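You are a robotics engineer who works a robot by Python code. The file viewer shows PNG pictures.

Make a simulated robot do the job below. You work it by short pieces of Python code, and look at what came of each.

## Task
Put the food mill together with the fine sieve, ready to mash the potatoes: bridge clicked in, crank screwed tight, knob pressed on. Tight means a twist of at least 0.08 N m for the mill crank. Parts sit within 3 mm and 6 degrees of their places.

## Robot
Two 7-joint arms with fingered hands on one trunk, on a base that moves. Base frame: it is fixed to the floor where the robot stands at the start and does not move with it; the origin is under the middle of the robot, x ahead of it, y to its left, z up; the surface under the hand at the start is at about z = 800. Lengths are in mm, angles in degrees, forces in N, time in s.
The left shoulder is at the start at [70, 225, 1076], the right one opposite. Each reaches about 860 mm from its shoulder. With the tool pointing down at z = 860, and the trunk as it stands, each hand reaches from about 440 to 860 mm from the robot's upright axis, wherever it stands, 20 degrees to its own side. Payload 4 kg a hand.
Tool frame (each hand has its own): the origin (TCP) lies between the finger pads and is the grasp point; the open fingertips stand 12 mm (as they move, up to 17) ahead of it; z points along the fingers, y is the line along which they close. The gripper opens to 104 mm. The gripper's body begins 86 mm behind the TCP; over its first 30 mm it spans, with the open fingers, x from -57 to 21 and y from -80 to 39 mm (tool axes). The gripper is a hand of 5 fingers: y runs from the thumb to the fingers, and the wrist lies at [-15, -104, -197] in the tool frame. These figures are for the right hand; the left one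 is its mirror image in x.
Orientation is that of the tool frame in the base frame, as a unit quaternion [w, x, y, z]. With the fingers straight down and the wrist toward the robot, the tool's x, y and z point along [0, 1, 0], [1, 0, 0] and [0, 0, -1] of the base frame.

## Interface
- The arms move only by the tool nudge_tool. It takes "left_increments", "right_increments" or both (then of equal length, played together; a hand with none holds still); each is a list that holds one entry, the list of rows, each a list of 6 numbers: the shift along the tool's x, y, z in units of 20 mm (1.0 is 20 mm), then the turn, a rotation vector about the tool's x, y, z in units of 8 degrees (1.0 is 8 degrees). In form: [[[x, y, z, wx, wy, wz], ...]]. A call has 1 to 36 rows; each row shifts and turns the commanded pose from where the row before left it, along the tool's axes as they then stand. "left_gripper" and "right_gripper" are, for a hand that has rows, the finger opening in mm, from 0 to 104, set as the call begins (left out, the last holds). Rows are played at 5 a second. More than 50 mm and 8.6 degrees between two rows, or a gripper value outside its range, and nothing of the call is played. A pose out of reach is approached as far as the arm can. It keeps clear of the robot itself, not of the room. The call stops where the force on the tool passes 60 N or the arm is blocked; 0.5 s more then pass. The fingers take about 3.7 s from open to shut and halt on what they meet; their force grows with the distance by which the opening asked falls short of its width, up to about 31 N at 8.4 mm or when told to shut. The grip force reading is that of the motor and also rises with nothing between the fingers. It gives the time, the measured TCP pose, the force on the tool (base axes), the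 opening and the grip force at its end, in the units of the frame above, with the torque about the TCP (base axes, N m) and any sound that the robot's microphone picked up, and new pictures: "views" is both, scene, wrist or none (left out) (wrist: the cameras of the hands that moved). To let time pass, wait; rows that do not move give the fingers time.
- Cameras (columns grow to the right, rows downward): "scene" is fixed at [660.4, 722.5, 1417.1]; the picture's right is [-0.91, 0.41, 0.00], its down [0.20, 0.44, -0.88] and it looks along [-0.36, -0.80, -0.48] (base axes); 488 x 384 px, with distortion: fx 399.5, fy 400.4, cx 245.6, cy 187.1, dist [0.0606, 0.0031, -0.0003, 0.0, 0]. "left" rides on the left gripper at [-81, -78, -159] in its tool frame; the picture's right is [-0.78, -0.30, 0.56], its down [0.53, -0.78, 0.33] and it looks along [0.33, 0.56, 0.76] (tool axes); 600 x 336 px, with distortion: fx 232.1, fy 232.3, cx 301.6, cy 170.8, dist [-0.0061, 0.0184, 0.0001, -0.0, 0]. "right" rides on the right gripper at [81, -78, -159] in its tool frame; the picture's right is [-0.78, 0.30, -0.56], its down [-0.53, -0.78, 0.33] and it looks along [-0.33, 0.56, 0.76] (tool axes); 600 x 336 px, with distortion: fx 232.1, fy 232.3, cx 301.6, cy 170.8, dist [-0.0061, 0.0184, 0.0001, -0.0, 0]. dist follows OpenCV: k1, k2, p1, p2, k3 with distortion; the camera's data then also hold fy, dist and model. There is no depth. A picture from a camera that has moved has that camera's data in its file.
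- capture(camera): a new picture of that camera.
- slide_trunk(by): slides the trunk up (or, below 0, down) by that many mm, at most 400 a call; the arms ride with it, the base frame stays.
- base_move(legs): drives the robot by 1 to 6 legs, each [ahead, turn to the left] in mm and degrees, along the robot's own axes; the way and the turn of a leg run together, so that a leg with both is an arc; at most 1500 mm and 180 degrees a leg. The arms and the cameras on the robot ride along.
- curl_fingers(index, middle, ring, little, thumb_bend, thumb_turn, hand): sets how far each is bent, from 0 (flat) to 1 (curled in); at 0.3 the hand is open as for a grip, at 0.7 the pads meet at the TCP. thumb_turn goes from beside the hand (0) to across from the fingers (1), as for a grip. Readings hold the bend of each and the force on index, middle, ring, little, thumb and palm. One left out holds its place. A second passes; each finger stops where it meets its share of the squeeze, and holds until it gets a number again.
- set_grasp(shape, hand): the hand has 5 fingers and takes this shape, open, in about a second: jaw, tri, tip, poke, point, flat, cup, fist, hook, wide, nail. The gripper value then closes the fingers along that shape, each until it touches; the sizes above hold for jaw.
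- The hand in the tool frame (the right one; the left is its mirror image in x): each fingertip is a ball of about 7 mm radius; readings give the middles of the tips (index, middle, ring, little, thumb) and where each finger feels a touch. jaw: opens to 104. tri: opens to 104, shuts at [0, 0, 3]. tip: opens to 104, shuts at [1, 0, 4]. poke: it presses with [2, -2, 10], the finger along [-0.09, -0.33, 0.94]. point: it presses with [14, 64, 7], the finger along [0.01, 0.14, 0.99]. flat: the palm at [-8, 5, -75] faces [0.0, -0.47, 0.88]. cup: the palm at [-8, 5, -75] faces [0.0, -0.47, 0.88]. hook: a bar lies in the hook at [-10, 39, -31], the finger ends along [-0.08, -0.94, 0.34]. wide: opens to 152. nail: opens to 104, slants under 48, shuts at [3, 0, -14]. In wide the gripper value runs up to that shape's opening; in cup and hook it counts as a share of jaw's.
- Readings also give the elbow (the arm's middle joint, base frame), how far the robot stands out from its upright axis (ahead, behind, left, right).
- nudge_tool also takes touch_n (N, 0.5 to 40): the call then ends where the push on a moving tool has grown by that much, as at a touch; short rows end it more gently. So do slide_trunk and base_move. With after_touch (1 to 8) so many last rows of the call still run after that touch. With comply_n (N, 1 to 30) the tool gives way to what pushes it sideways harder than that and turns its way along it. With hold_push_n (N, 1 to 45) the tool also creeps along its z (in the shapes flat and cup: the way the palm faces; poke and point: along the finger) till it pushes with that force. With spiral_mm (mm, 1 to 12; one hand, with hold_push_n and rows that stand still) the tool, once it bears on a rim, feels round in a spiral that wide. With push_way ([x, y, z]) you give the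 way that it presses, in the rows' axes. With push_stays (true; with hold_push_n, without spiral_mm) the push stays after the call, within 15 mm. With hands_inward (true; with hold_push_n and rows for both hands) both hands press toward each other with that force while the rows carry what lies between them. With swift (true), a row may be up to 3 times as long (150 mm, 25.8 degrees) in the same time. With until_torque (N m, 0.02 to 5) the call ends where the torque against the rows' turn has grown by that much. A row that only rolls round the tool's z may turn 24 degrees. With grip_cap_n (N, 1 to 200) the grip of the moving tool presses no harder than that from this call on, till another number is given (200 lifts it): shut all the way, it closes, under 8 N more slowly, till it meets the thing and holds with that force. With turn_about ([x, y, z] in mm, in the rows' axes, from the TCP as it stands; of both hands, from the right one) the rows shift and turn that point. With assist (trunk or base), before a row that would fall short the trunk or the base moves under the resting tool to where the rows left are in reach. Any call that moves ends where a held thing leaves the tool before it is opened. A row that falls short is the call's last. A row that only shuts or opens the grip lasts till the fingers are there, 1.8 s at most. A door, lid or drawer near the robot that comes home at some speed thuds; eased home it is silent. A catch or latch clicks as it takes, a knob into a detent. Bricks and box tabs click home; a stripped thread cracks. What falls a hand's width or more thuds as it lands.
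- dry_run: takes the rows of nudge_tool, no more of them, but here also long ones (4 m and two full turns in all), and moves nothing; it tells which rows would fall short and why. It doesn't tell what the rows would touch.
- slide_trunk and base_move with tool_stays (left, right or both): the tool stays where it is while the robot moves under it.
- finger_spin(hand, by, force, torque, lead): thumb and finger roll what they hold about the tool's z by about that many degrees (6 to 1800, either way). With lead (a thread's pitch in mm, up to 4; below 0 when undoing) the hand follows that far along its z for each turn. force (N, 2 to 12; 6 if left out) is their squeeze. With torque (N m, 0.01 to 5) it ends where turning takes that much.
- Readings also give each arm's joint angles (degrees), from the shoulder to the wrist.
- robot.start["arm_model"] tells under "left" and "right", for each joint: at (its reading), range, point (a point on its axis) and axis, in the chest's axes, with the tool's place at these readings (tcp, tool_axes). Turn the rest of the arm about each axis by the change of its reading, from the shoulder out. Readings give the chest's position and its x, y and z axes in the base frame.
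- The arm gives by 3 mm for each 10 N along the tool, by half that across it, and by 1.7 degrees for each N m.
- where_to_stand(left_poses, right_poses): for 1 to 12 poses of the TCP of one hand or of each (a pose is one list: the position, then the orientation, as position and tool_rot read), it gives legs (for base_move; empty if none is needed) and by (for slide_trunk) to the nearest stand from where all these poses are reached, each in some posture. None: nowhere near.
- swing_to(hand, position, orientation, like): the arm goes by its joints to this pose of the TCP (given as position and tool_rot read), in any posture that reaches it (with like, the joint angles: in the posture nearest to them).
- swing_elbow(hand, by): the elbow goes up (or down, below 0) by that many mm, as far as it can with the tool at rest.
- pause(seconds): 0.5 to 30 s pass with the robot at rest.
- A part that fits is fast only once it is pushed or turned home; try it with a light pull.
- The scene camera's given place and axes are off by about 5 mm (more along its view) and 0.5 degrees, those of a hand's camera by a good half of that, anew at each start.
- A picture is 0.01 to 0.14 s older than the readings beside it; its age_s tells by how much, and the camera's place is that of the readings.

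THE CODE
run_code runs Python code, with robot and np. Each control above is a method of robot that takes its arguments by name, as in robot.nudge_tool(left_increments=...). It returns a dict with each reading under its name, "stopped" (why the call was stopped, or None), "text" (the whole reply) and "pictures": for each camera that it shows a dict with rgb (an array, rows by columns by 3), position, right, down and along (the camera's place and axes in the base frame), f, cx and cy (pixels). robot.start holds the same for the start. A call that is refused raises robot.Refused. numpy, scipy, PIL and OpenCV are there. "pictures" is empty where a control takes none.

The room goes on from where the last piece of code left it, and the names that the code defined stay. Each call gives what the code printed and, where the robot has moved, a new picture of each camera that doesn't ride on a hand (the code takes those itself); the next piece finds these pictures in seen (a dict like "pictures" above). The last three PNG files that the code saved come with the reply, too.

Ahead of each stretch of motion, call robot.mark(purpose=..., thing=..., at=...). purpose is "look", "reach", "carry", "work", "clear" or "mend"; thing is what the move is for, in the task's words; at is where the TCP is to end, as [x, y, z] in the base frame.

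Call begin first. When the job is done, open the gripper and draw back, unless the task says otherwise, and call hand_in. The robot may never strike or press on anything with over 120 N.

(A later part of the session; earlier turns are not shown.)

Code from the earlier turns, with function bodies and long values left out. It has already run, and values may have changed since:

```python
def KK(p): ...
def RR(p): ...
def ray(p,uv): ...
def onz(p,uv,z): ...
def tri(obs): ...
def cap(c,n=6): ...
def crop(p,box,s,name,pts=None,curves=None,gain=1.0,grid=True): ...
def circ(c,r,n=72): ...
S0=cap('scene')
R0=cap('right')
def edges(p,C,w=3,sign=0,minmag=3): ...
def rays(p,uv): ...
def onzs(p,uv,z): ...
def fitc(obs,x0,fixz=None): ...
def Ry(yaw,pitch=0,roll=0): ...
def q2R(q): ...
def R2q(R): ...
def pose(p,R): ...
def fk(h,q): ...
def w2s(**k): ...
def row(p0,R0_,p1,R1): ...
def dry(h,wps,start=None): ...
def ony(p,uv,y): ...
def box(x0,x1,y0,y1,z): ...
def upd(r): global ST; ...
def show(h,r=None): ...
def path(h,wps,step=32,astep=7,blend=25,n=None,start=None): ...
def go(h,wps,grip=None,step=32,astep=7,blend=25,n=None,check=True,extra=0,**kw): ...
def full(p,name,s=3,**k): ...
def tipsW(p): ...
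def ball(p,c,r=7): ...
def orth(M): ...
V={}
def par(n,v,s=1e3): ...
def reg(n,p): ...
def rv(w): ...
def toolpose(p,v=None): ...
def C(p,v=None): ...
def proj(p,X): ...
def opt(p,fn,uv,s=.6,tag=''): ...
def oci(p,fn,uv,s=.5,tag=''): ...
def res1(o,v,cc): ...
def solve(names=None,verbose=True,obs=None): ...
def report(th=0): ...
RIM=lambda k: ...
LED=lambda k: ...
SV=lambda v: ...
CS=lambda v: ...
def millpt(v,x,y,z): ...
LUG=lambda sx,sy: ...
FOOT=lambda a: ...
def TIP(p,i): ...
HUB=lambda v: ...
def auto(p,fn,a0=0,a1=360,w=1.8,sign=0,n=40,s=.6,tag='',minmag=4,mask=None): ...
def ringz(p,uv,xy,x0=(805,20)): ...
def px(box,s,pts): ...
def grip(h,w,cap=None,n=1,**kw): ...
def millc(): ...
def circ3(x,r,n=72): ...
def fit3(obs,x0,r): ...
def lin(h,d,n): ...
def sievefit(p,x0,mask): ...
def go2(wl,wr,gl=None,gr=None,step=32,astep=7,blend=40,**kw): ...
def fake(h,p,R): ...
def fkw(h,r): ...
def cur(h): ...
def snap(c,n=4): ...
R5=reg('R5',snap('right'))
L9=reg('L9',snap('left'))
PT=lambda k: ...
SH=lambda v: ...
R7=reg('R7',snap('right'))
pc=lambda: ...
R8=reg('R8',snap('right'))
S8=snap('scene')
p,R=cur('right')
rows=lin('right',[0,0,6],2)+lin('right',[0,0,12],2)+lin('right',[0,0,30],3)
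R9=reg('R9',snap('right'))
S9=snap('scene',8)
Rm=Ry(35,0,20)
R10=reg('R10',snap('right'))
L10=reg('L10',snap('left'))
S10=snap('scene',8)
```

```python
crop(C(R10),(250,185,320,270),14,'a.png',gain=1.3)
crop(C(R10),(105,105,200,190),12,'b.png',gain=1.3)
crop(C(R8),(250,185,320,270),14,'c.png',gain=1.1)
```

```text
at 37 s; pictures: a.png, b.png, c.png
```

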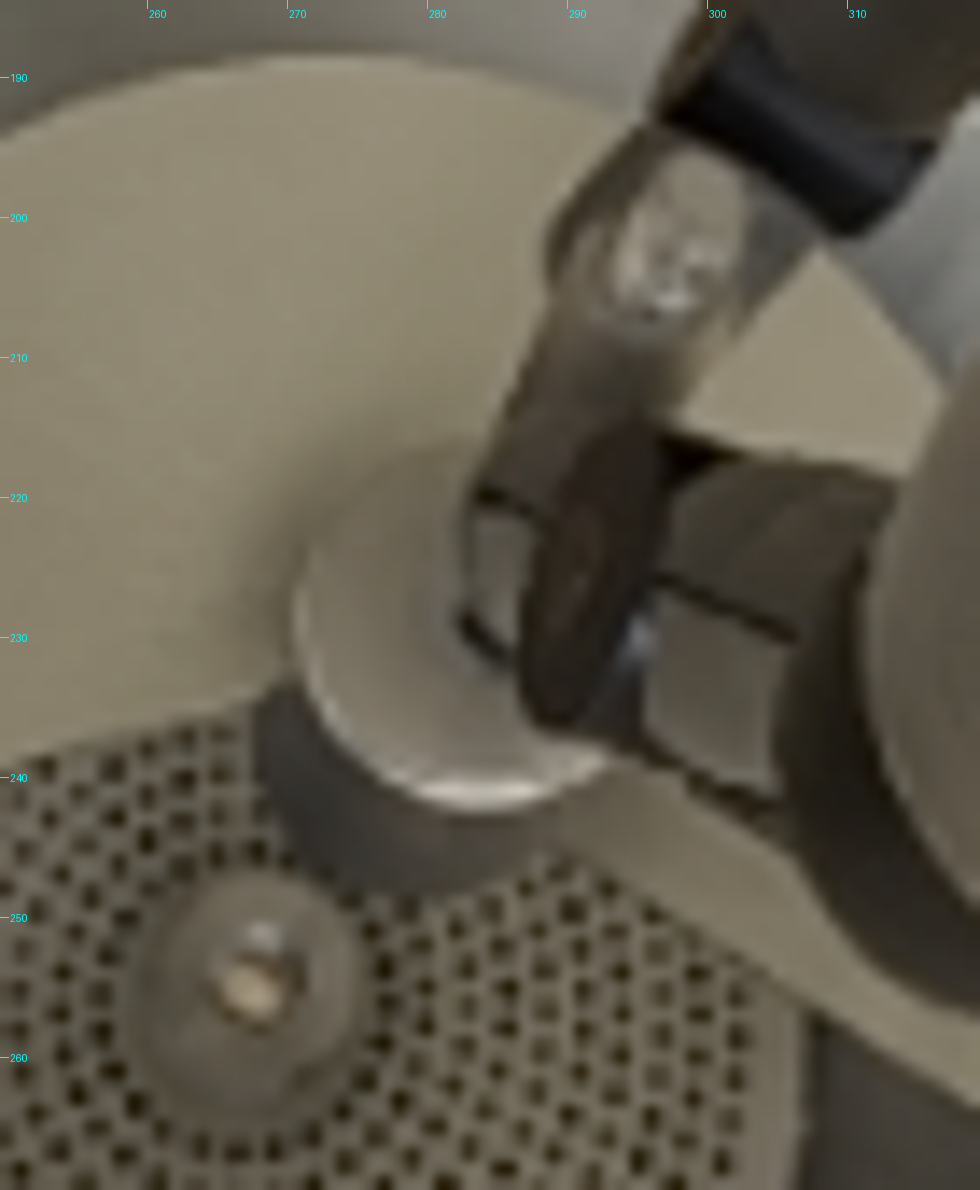

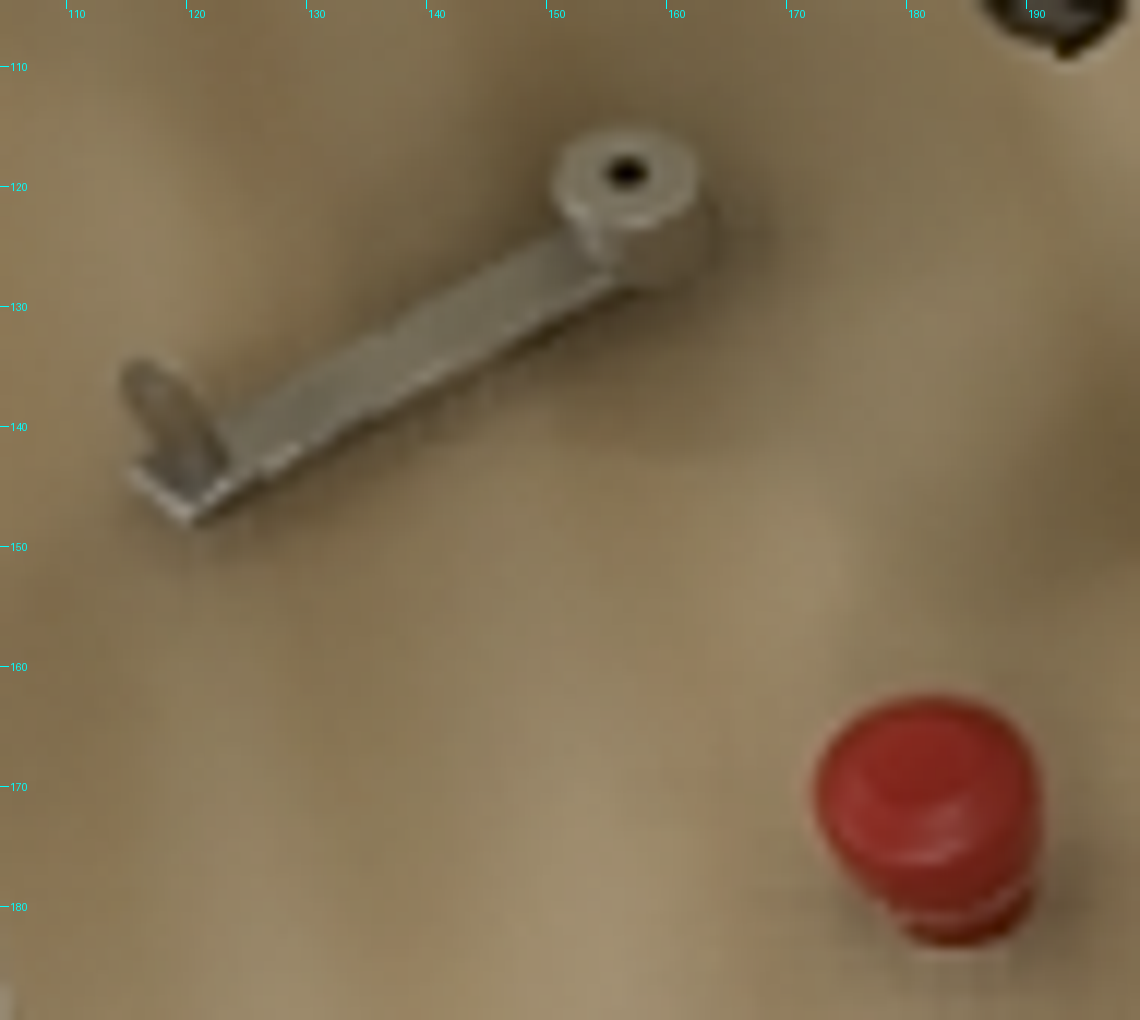

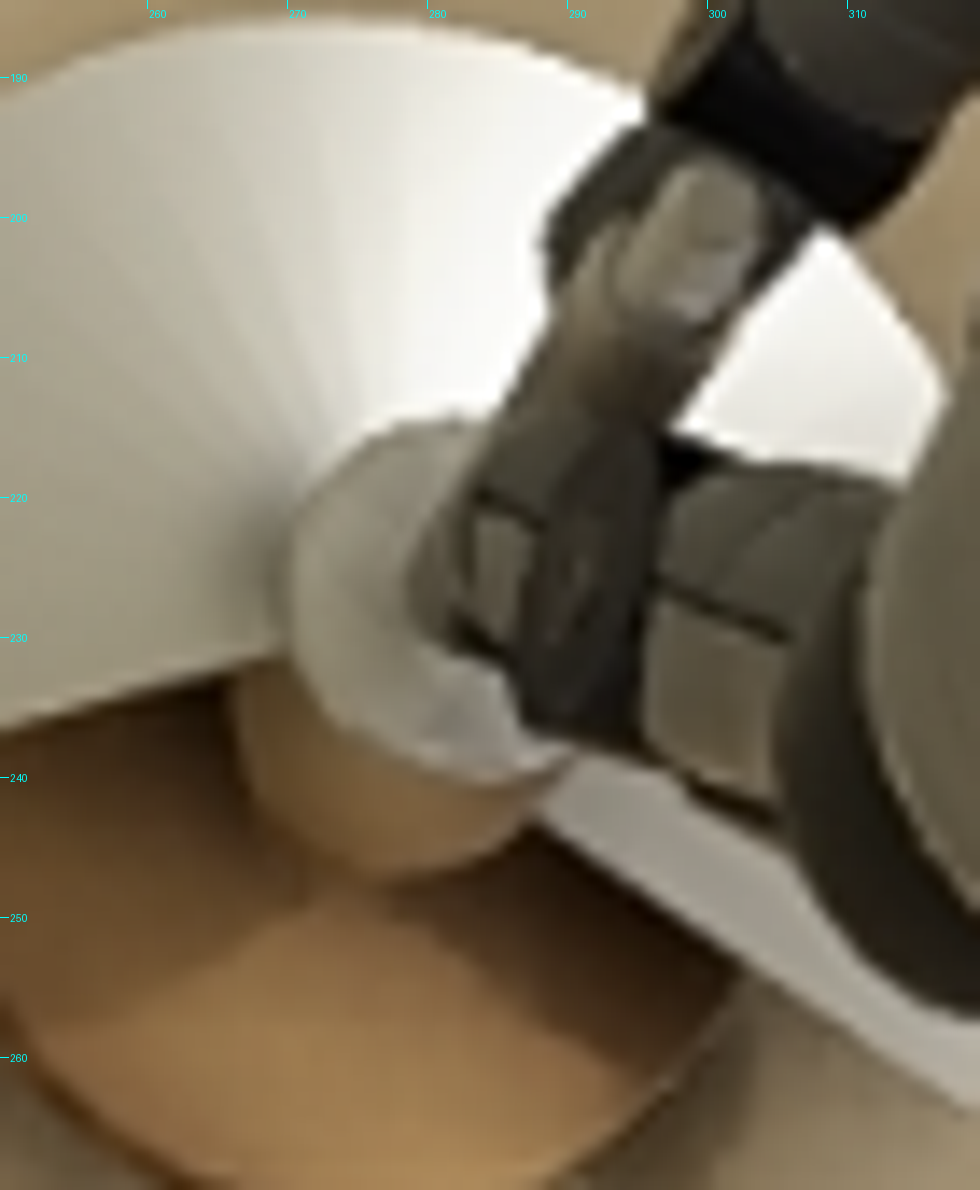

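```python
auto(R10,RIM(1),sign=1,tag='rimin',mask=lambda u,v:(u<290 and not(u<205 and v>275)) or v>262,n=50)
opt(R10,SH,(268,253.9),.6,'sh');opt(R10,LUG(-1,1),(181.5,283.3),.8,'lug');opt(R10,LUG(-1,-1),(195,314.7),.8,'lug')
opt(R10,TIP(L9,4),(157,82.5),1.2,'tipx')
par('pT',[395,-141,1063]);par('pH',[395,-141,993])
opt(R10,lambda v:v['pT'],(299.1,198.3),.4,'pT');opt(S10,lambda v:v['pT'],(197.2,135.2),.4,'pT')
opt(R10,lambda v:v['pH'],(283.7,229),.4,'pH');opt(S10,lambda v:v['pH'],(198.4,159.8),.4,'pH');opt(L9,lambda v:v['pH'],(335,24.3),.6,'pH')
par('ck',[364,203,816]);par('cp',[292,182,825]);par('kn',[358,62,834])
opt(R10,lambda v:v['ck'],(156.7,118.9),.4,'ck');opt(S0,lambda v:v['ck'],(270.8,307.6),.4,'ck')
opt(R10,lambda v:v['cp'],(116.5,135.8),.5,'cp');opt(S0,lambda v:v['cp'],(296.5,286.7),.5,'cp')
opt(R10,lambda v:v['kn'],(180.7,167.5),.7,'kn');opt(S0,lambda v:v['kn'],(246.5,257.1),.5,'kn');opt(L9,lambda v:v['kn'],(386.7,235.7),1,'kn')
solve(verbose=['m_left','m_right','mill','rim','sh','pT','pH','ck','cp','kn','d_R10','yaw']);report(.6)
a=V['pT']-V['pH'];print(np.linalg.norm(a));a/=np.linalg.norm(a);print(np.degrees(a))
print(proj(C(R10),[V['pH']-a*k for k in (22,25,28)]))
print(proj(C(R7),[np.r_[V['pad'],V['padz'][1]-k] for k in (0,22,25,28)]))
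print(proj(C(S0),[np.r_[V['pad'],V['padz'][1]+48-k] for k in (0,25,30,35,40)]))
```

```text
m_left [-0.06  0.97 -0.83  0.29  0.17  0.13] +- [0.64 0.62 0.63 0.1  0.09 0.09]
m_right [ 1.14  2.   -1.38 -0.07 -0.06 -0.03] +- [0.68 0.79 0.72 0.13 0.11 0.1 ]
mill [ 392.87 -143.36] +- [0.46 0.47]
rim [939.65  97.74 104.84] +- [0.7  0.14 0.17]
yaw [-2.55] +- [0.15]
sh [ 392.04 -142.78  878.54] +- [0.75 0.65 1.42]
d_R10 [-0.08  0.05 -0.05 -0.01  0.   -0.01] +- [0.35 0.35 0.37 0.09 0.09 0.09]
pT [ 393.34 -138.48 1064.98] +- [0.71 0.64 1.07]
pH [ 392.67 -141.67  996.5 ] +- [0.61 0.6  1.06]
ck [364.69 205.33 814.91] +- [0.91 1.09 1.36]
cp [292.82 183.76 825.1 ] +- [0.99 1.19 1.45]
kn [355.75  66.36 838.07] +- [0.88 1.01 1.48]
L1 tip 2 [0.21 1.29]
L1 tip 2 [0.63 0.9 ]
S0 rimout 37 rms 0.66 mean -0.02
L0 rimout 1 [0.77]
R0 rimout 2 [0.84 0.65]
L4 foot 2 [ 0.8  -0.32]
R5 tip 2 [ 0.76 -0.41]
R5 tip 2 [ 0.66 -0.55]
R7 tip 2 [0.88 0.4 ]
R10 tipx 2 [-1.48  0.08]
None pH 2 [0.18 1.06]
68.55778562938188
[ 0.56  2.67 57.23]
[[280.23 235.87]
 [279.79 236.73]
 [279.36 237.58]]
[[283.7  227.22]
 [279.7  233.36]
 [279.2  234.13]
 [278.71 234.88]]
[[ 68.72 139.62]
 [ 70.3  146.55]
 [ 70.61 147.92]
 [ 70.93 149.28]
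 [ 71.23 150.65]]
at 37 s; pictures: none, as the robot has not moved
```

```python
def align(a,b=np.array([0,0,1.])):
    w=np.cross(a,b);return rv(np.degrees(w/np.linalg.norm(w)*np.arcsin(np.linalg.norm(w))))
t,R=toolpose(R10);offH=R.T@(V['pH']-t);Rn=align(a)@R
tg=np.array([392.3,-143,0])-Rn@offH
def gof(h,wps,start,**k):
    # like go, but from a given estimate of the present pose
    global cur
    c0=cur;cur=lambda hh:start
    try: rows=path(h,wps,k.pop('step',20),k.pop('astep',6),k.pop('blend',10),k.pop('n',None))
    finally: cur=c0
    tx=robot.dry_run(**{h+'_increments':[rows]})['text']
    if not tx.startswith('every row'): raise RuntimeError(tx)
    r=upd(robot.nudge_tool(**{h+'_increments':[rows]},**k));show(h);return r
gof('right',[(tg+[0,0,960],Rn),(tg+[0,0,921],Rn)],(t,R),step=16)
R11=reg('R11',snap('right'));L11=reg('L11',snap('left'));S11=snap('scene',8)
crop(C(R11),(250,185,320,270),14,'a.png',gain=1.3,curves=[circ(V['sh'],10)])
crop(C(L11),(310,10,400,110),11,'b.png',gain=1.2,curves=[circ(V['sh'],10),np.array([[392.3,-143,870],[392.3,-143,1000]])])
crop(C(S11),(175,140,225,205),16,'c.png',gain=1.2,curves=[np.array([[392.3,-143,870],[392.3,-143,1000]])])
```

```text
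right t 38.7 stop None pos [395.2, -145.3, 967.2] yaw 34.9 z [-0.195, 0.324, -0.926] F [0.1, 0.0, -2.6] T [-0.03, 0.02, 0.01] w 4.2 gf 18.0 [17.5, 0.0, 0.0, 0.1, 17.3, 0.0]
   tips [[1.3, 8.7, 3.6], [-8.0, -3.0, -57.4], [-25.2, -4.4, -65.7], [-37.1, -6.7, -69.1], [-0.8, -8.8, 3.2]] q [-21.0, 124.3, 22.9, 131.9, 130.1, -25.7, 10.6]
   extra {'right_touch': [[1.1, 4.2, 3.7], None, None, None, [0.7, -5.3, 3.0]], "right joints allow a turn about the tool's z of": [20.0, -190.0]}
at 39 s; pictures: scene, a.png, b.png, c.png
```

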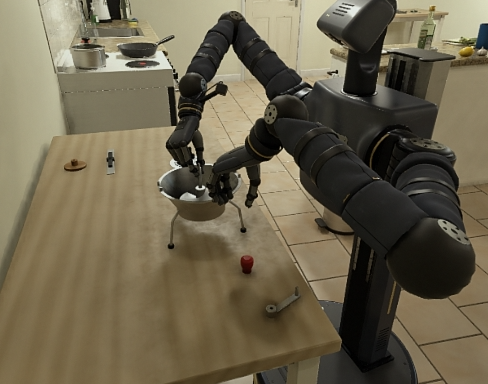

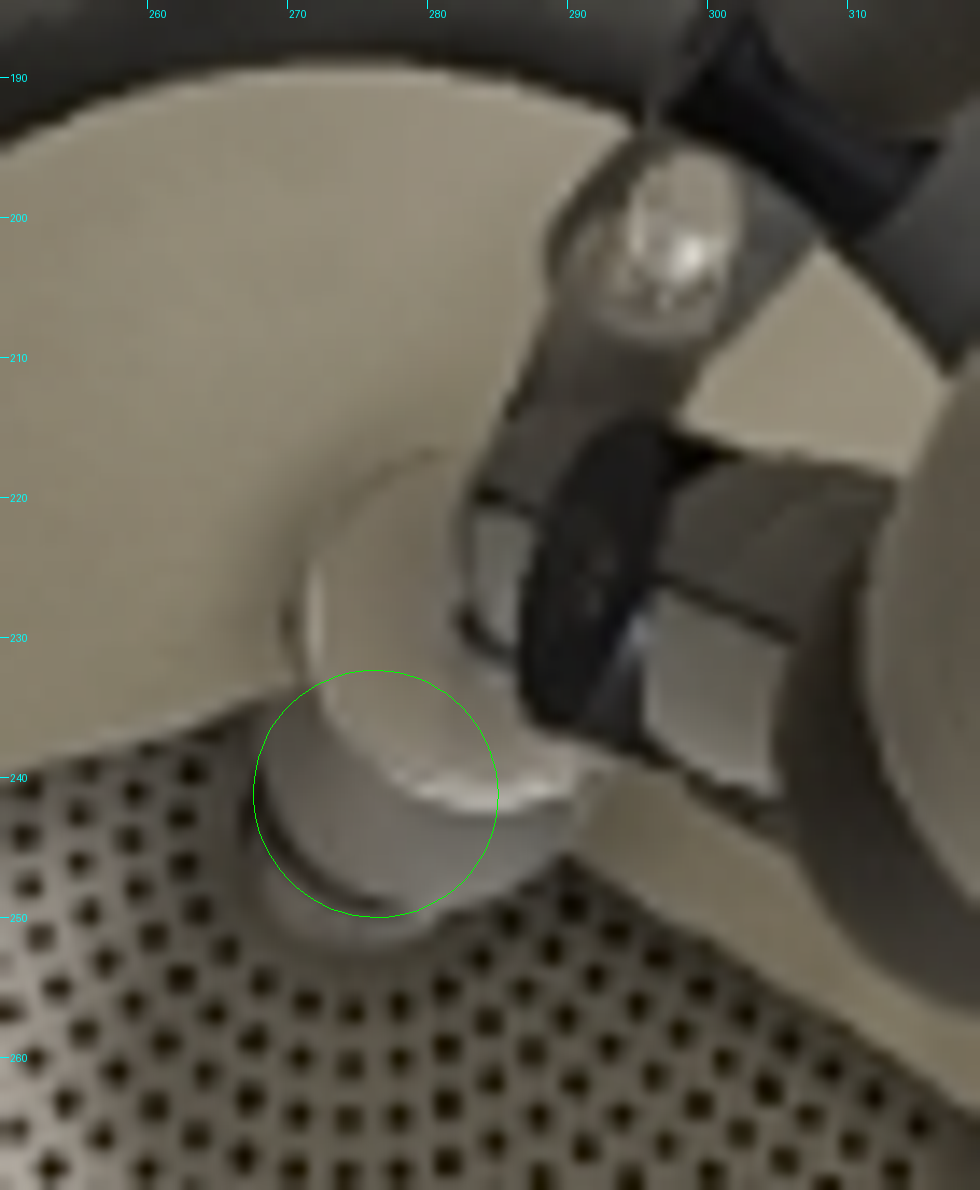

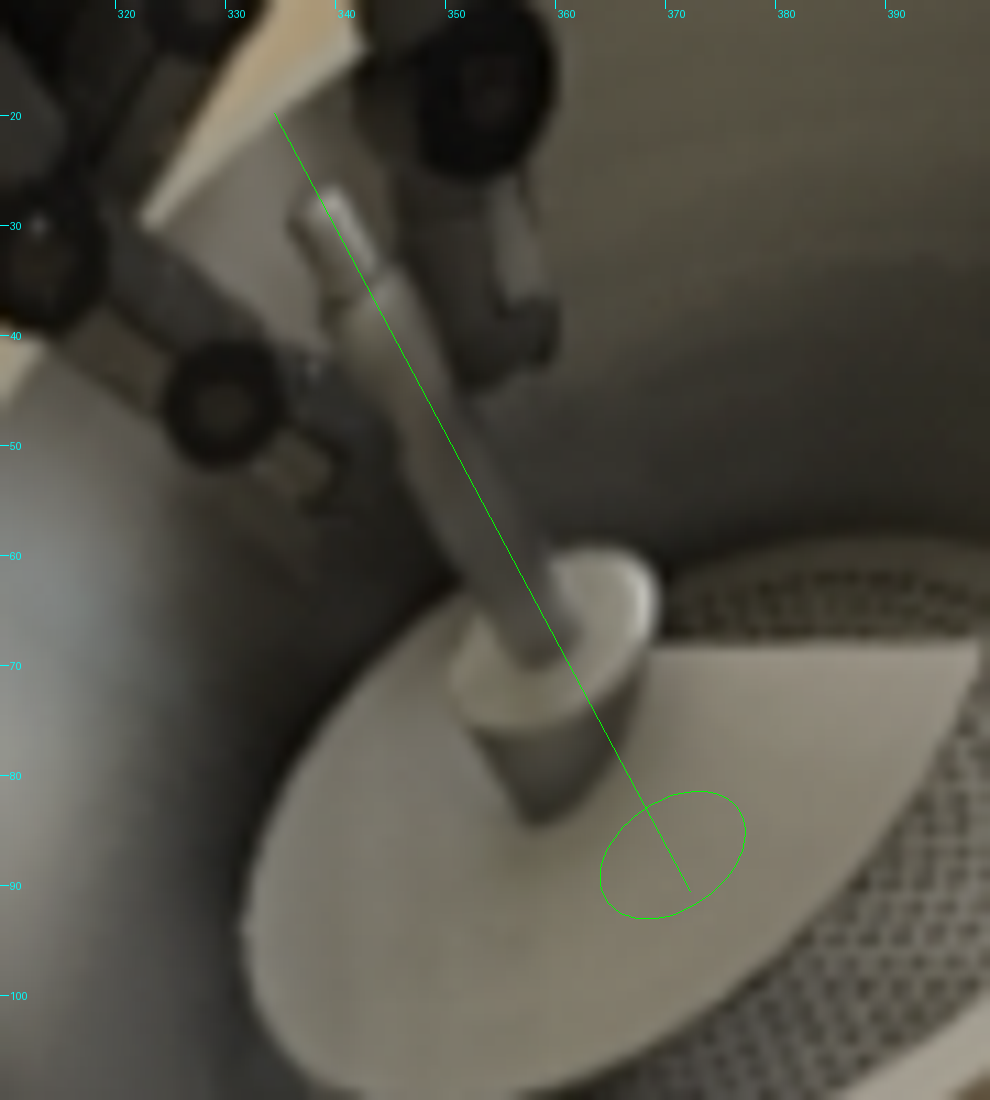

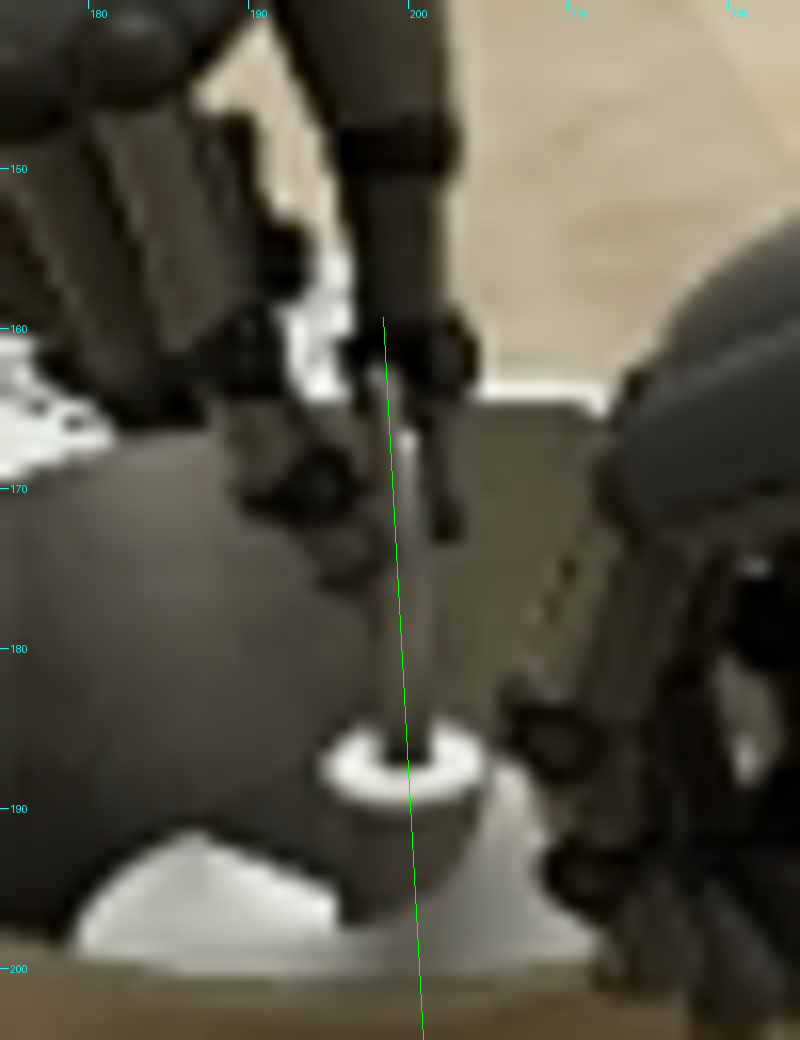

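```python
auto(R11,RIM(1),sign=1,tag='rimin',mask=lambda u,v:(u<290 and v<240),n=60,w=2.5)
solve(names=['d_R11'])
H,e=tri([(C(R11),(284.3,229.3)),(C(L9),(359.7,67.7)),(C(S11),(199.7,187.1))]);print(H,e)
T,e=tri([(C(R11),(298.5,198.2)),(C(L9),(338.2,28.3)),(C(S11),(198.4,162.8))]);print(T,e)
a=(T-H)/np.linalg.norm(T-H);tip=H-35*a;print(tip,np.degrees(a))
d=np.array([392.3,-143])-tip[:2];print(d)
rows=lin('right',[d[0],d[1],-5],2)+lin('right',[0,0,-18],9)
r=upd(robot.nudge_tool(right_increments=[rows],touch_n=4));show('right')
R12=reg('R12',snap('right'));L12=snap('left');S12=snap('scene',8)
L12['name']='L9';L12['tcp']=L9['tcp'];L12['R']=L9['R']
crop(C(R12),(210,170,340,300),8,'a.png',gain=1.3,curves=[circ(V['sh'],10)])
crop(C(L12),(320,20,420,125),10,'b.png',gain=1.2,curves=[circ(V['sh'],10),np.array([[392.3,-143,870],[392.3,-143,1000]])])
```

```text
d_R11 [ 0.02 -0.04 -0.01 -0.   -0.    0.  ] +- [0.28 0.29 0.37 0.1  0.1  0.1 ]
[ 392.8  -144.19  921.15] [0.3165494599654427, 0.4211057020166316, 0.2671146190630607]
[ 392.59 -143.06  989.73] [0.09517374778622709, 0.9409854309346144, 0.8958394169543055]
[ 392.91 -144.77  886.16] [-0.18  0.95 57.29]
[-0.61  1.77]
right t 41.5 stop stopped in row 11 (right hand): the force on the tool changed by as much as was asked; the commanded pose now lies on the row's line, as far along as the tool got pos [394.3, -144.3, 948.7] yaw 34.8 z [-0.192, 0.325, -0.926] F [0.8, 0.2, -1.3] T [0.01, 0.03, -0.01] w 4.2 gf 18.1 [16.4, 0.1, 0.1, 0.0, 16.1, 0.0]
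   tips [[1.3, 8.7, 3.6], [-8.0, -3.0, -57.4], [-25.2, -4.4, -65.7], [-37.1, -6.7, -69.1], [2.8, -9.9, 3.4]] q [-23.3, 125.1, 21.3, 132.8, 127.5, -21.9, 11.1]
   extra {'right_touch': [[1.6, 5.1, 4.0], None, None, None, [2.2, -5.1, 2.8]], "right joints allow a turn about the tool's z of": [20.0, -190.0], 'stopped in row 11 (right hand)': "the force on the tool changed by as much as was asked; the commanded pose now lies on the row's line, as far along as the tool got"}
at 41 s; pictures: scene, a.png, b.png
```

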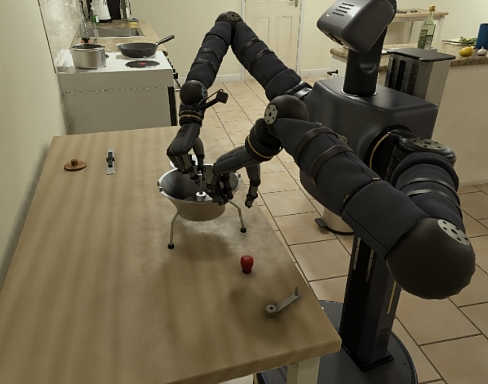

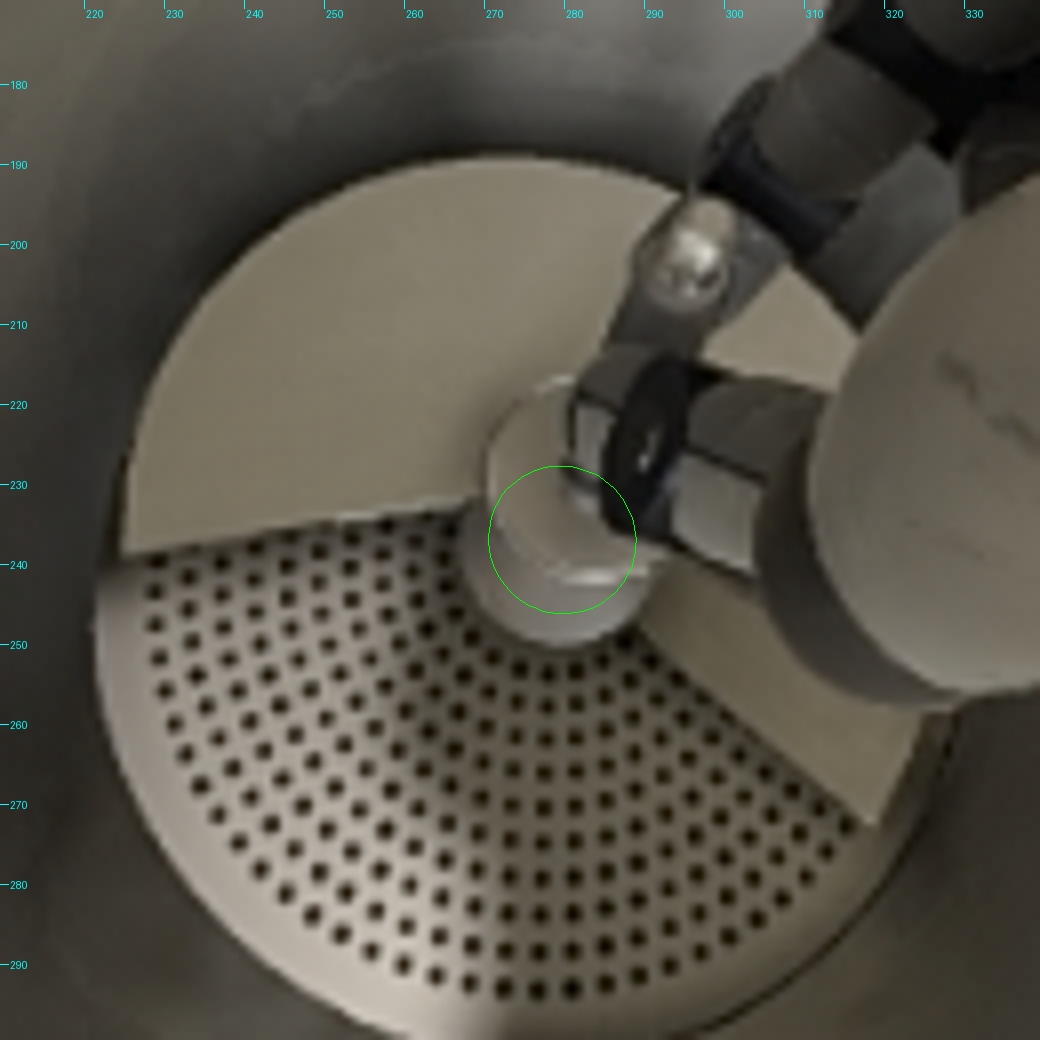

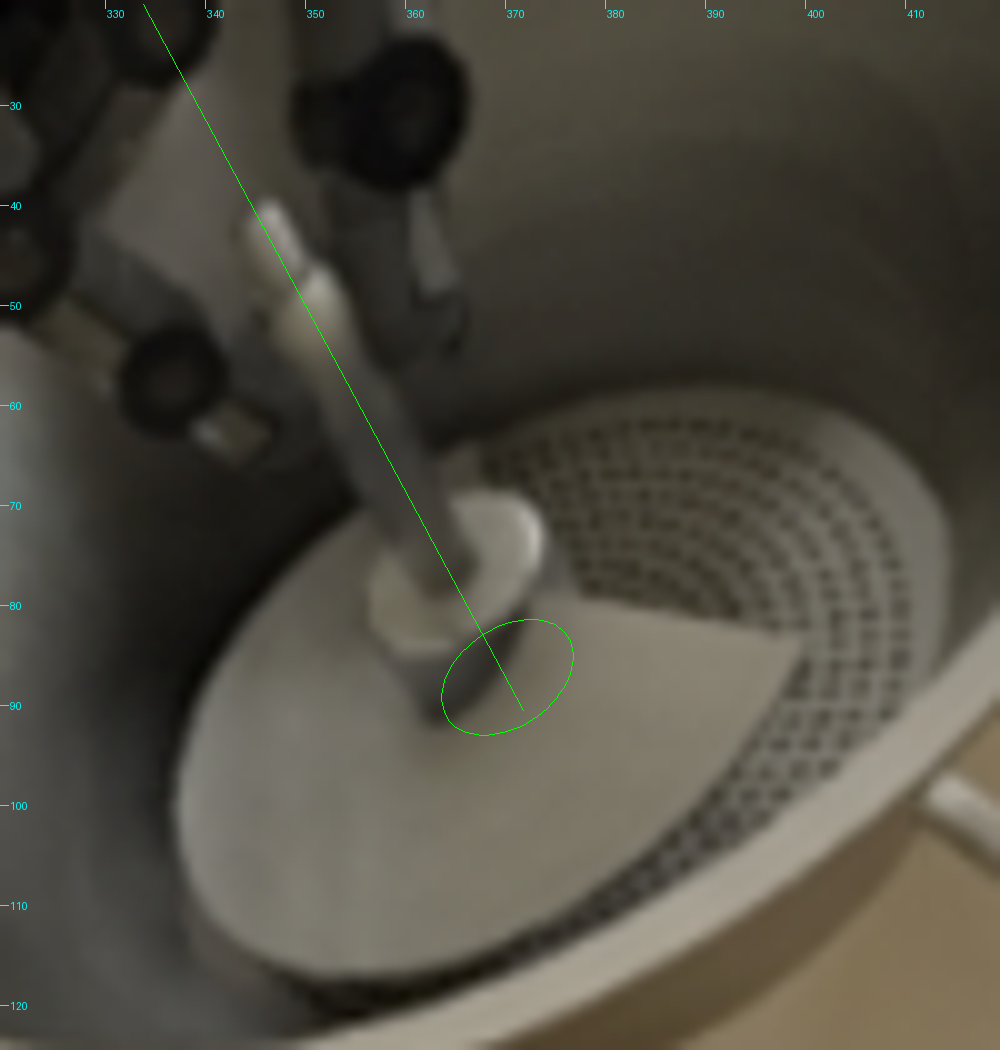

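```python
p,R=cur('right')
robot.mark(purpose='clear',thing='mill paddle',at=[402,-165,1015])
grip('right',36)
go('right',[(p+[2,-6,30],R),((402,-165,1015),Ry(32,0,16))],step=25)
R13=reg('R13',snap('right'));S13=snap('scene',8)
def snapL9():
    q=snap('left');q['name']='L9';q['tcp']=L9['tcp'];q['R']=L9['R'];return q
L13=snapL9();ax=np.array([[392.3,-143,870],[392.3,-143,1000]])
crop(C(R13),(190,160,340,300),8,'a.png',gain=1.3,curves=[ax])
crop(C(L13),(320,20,420,125),10,'b.png',gain=1.2,curves=[ax])
crop(C(S13),(175,140,225,205),16,'c.png',gain=1.2,curves=[ax])
```

```text
right t 43.2 stop None pos [393.9, -144.0, 948.3] yaw 34.8 z [-0.192, 0.325, -0.926] F [-0.4, 0.1, 0.7] T [-0.03, -0.01, 0.03] w 36.4 gf 0.0 [0.1, 0.0, 0.0, 0.1, 0.1, 0.0]
   tips [[0.5, 24.6, 3.7], [-8.5, -4.2, -48.8], [-24.7, -7.1, -56.7], [-36.2, -7.7, -61.5], [0.5, -26.5, 3.5]] q [-23.3, 125.2, 21.3, 132.9, 127.4, -21.8, 11.2]
   extra {'left_mean force': [0.04, -0.07, 0.3], 'right_mean force': [-0.1, -0.02, 0.17], "right joints allow a turn about the tool's z of": [20.0, -190.0]}
right t 44.5 stop None pos [401.8, -164.7, 1014.8] yaw 32.1 z [-0.142, 0.235, -0.962] F [0.6, -0.3, 0.2] T [0.0, 0.04, -0.02] w 36.4 gf 0.1 [0.0, 0.1, 0.1, 0.1, 0.0, 0.0]
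   tips [[0.5, 24.6, 3.7], [-8.5, -4.2, -48.8], [-25.1, -6.5, -54.7], [-36.2, -7.7, -61.5], [0.5, -26.5, 3.5]] q [-11.5, 126.5, 23.8, 129.4, 130.6, -34.9, 15.3]
   extra {"right joints allow a turn about the tool's z of": [140.0, -180.0]}
at 45 s; pictures: scene, a.png, b.png, c.png
```

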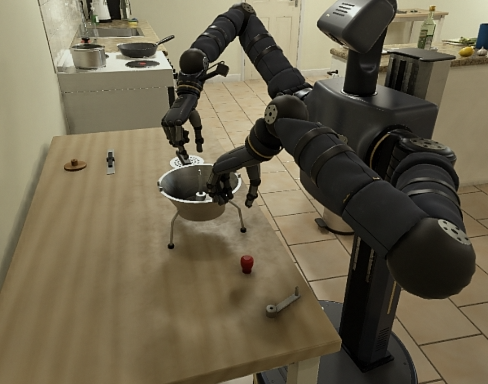

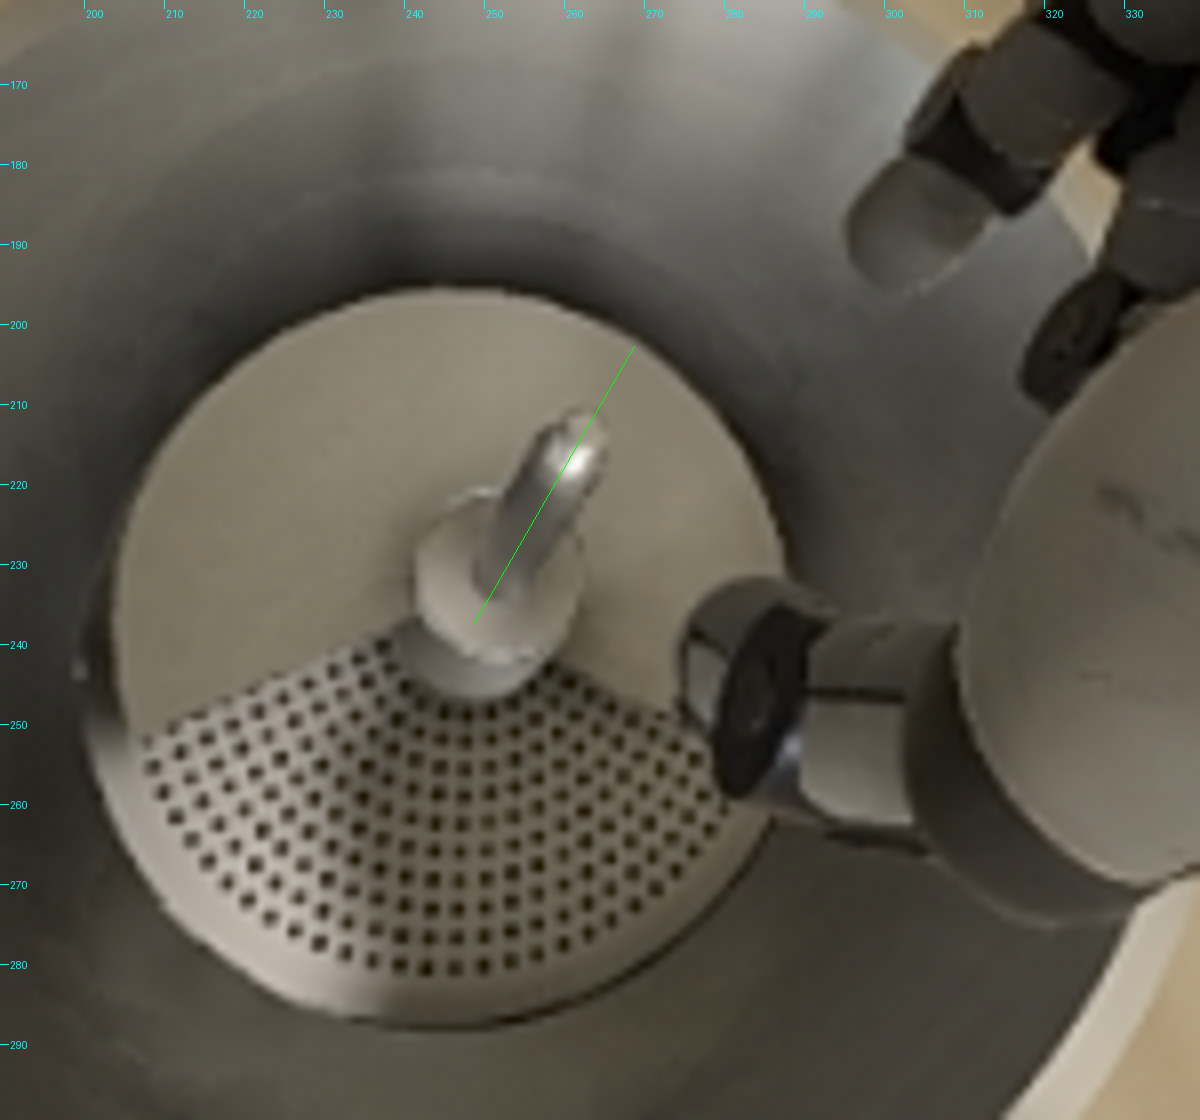

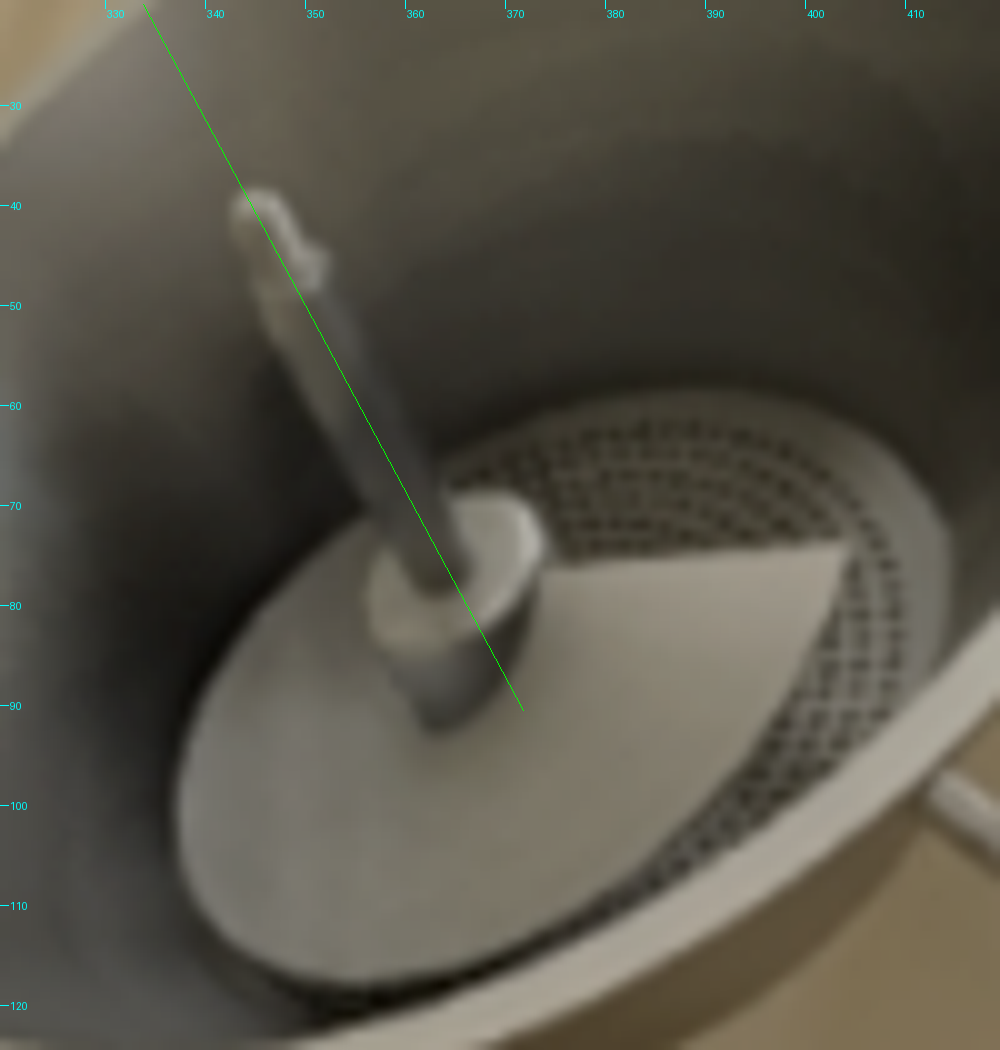

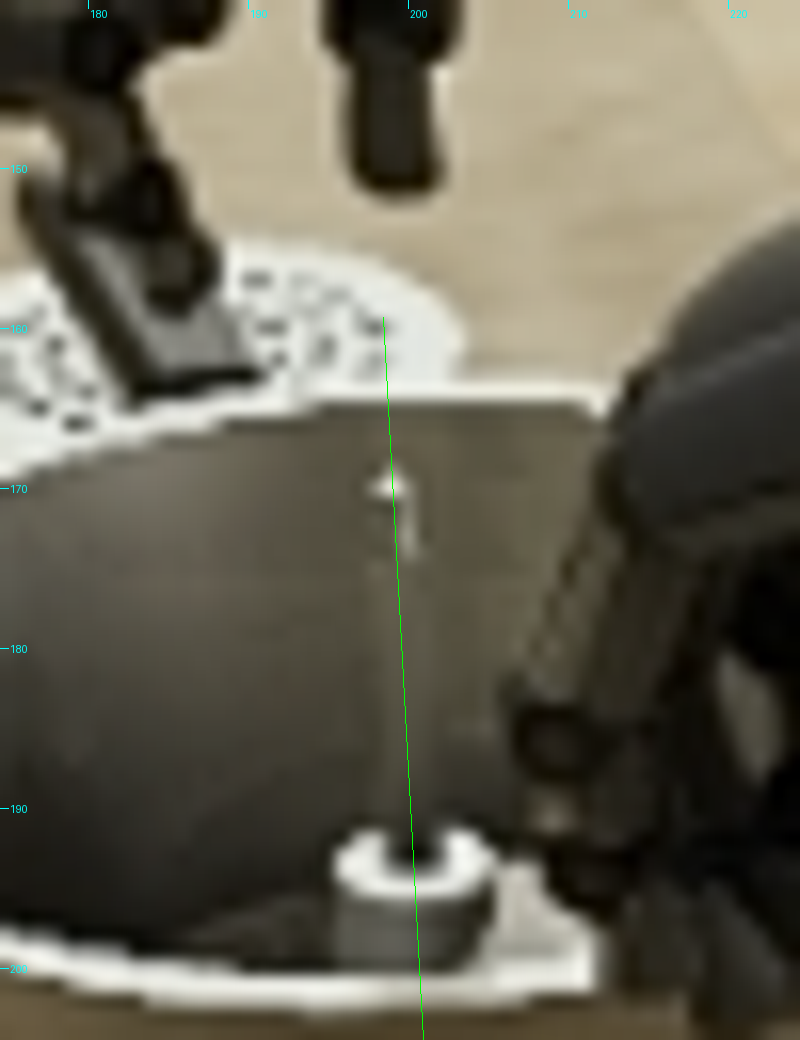

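```python
auto(R13,RIM(1),sign=1,tag='rimin',mask=lambda u,v:(u<290 and v<240) or (v>285 and u>250),n=60,w=2.5)
solve(names=['d_R13'])
print(tri([(C(R13),(262.2,213.3)),(C(L9),(345.2,40.5)),(C(S13),(198.8,169.6))]))
print(tri([(C(R13),(251.9,231.5)),(C(L9),(365,76.7)),(C(S13),(200.4,193.2))]))
crop(C(R9),(300,230,420,336),9,'a.png',gain=1.5);crop(C(R7),(300,230,420,336),9,'b.png',gain=1.5)
q=C(R5)
for n,uv,z in [('corner',(260.7,331.5),802),('edge',(310,278),802),('edge2',(283.5,335),802),('edge2',(325.5,286),802),('rib',(293.5,304),812),('rib',(300,310),812),('rib',(316.5,278),812),('rib',(322.5,284.5),812),('hole',(325.5,274.5),815)]: print(n,onz(q,uv,z))
q=C(R0)
for uv in [(302,189),(298.5,195.3)]: print(onz(q,uv,802))
print(tri([(C(R0),(315.8,203)),(C(R5),(296.5,307)),(C(S0),(109.7,164.3))]))
print(tri([(C(R5),(325.5,274.5)),(C(S0),(109.8,157.7))]))
for uv,z in [((110,173.2),802),((110,148.5),802),((109.8,151.6),810)]: print(onz(C(S0),uv,z))
```

```text
d_R13 [ 0.7   0.14  1.09  0.08 -0.12 -0.01] +- [0.31 0.21 0.44 0.1  0.12 0.1 ]
(array([ 392.49, -142.66,  971.39]), [0.4853547733904532, 1.0790915595409947, 0.7932929003771508])
(array([ 391.96, -142.73,  903.61]), [0.5774879608098986, 0.8922287958281615, 0.4616012704249348])
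corner [ 583.3  -565.99  802.  ]
edge [ 570.62 -654.71  802.  ]
edge2 [ 558.09 -580.59  802.  ]
edge2 [ 546.4  -661.24  802.  ]
rib [ 570.95 -612.96  812.  ]
rib [ 559.91 -613.14  812.  ]
rib [ 564.97 -658.09  812.  ]
rib [ 553.3  -657.05  812.  ]
hole [ 557.91 -669.46  815.  ]
[ 583.41 -566.44  802.  ]
[ 561.43 -563.05  802.  ]
(array([ 565.26, -613.35,  812.12]), [1.0137863390251662, 0.6659302170226871, 0.813890660987915])
(array([ 557.48, -670.3 ,  812.38]), [0.12662107426070782, 0.12662107426059407])
[ 573.04 -565.79  802.  ]
[ 543.18 -780.03  802.  ]
[ 549.49 -731.17  810.  ]
at 45 s; pictures: a.png, b.png
```

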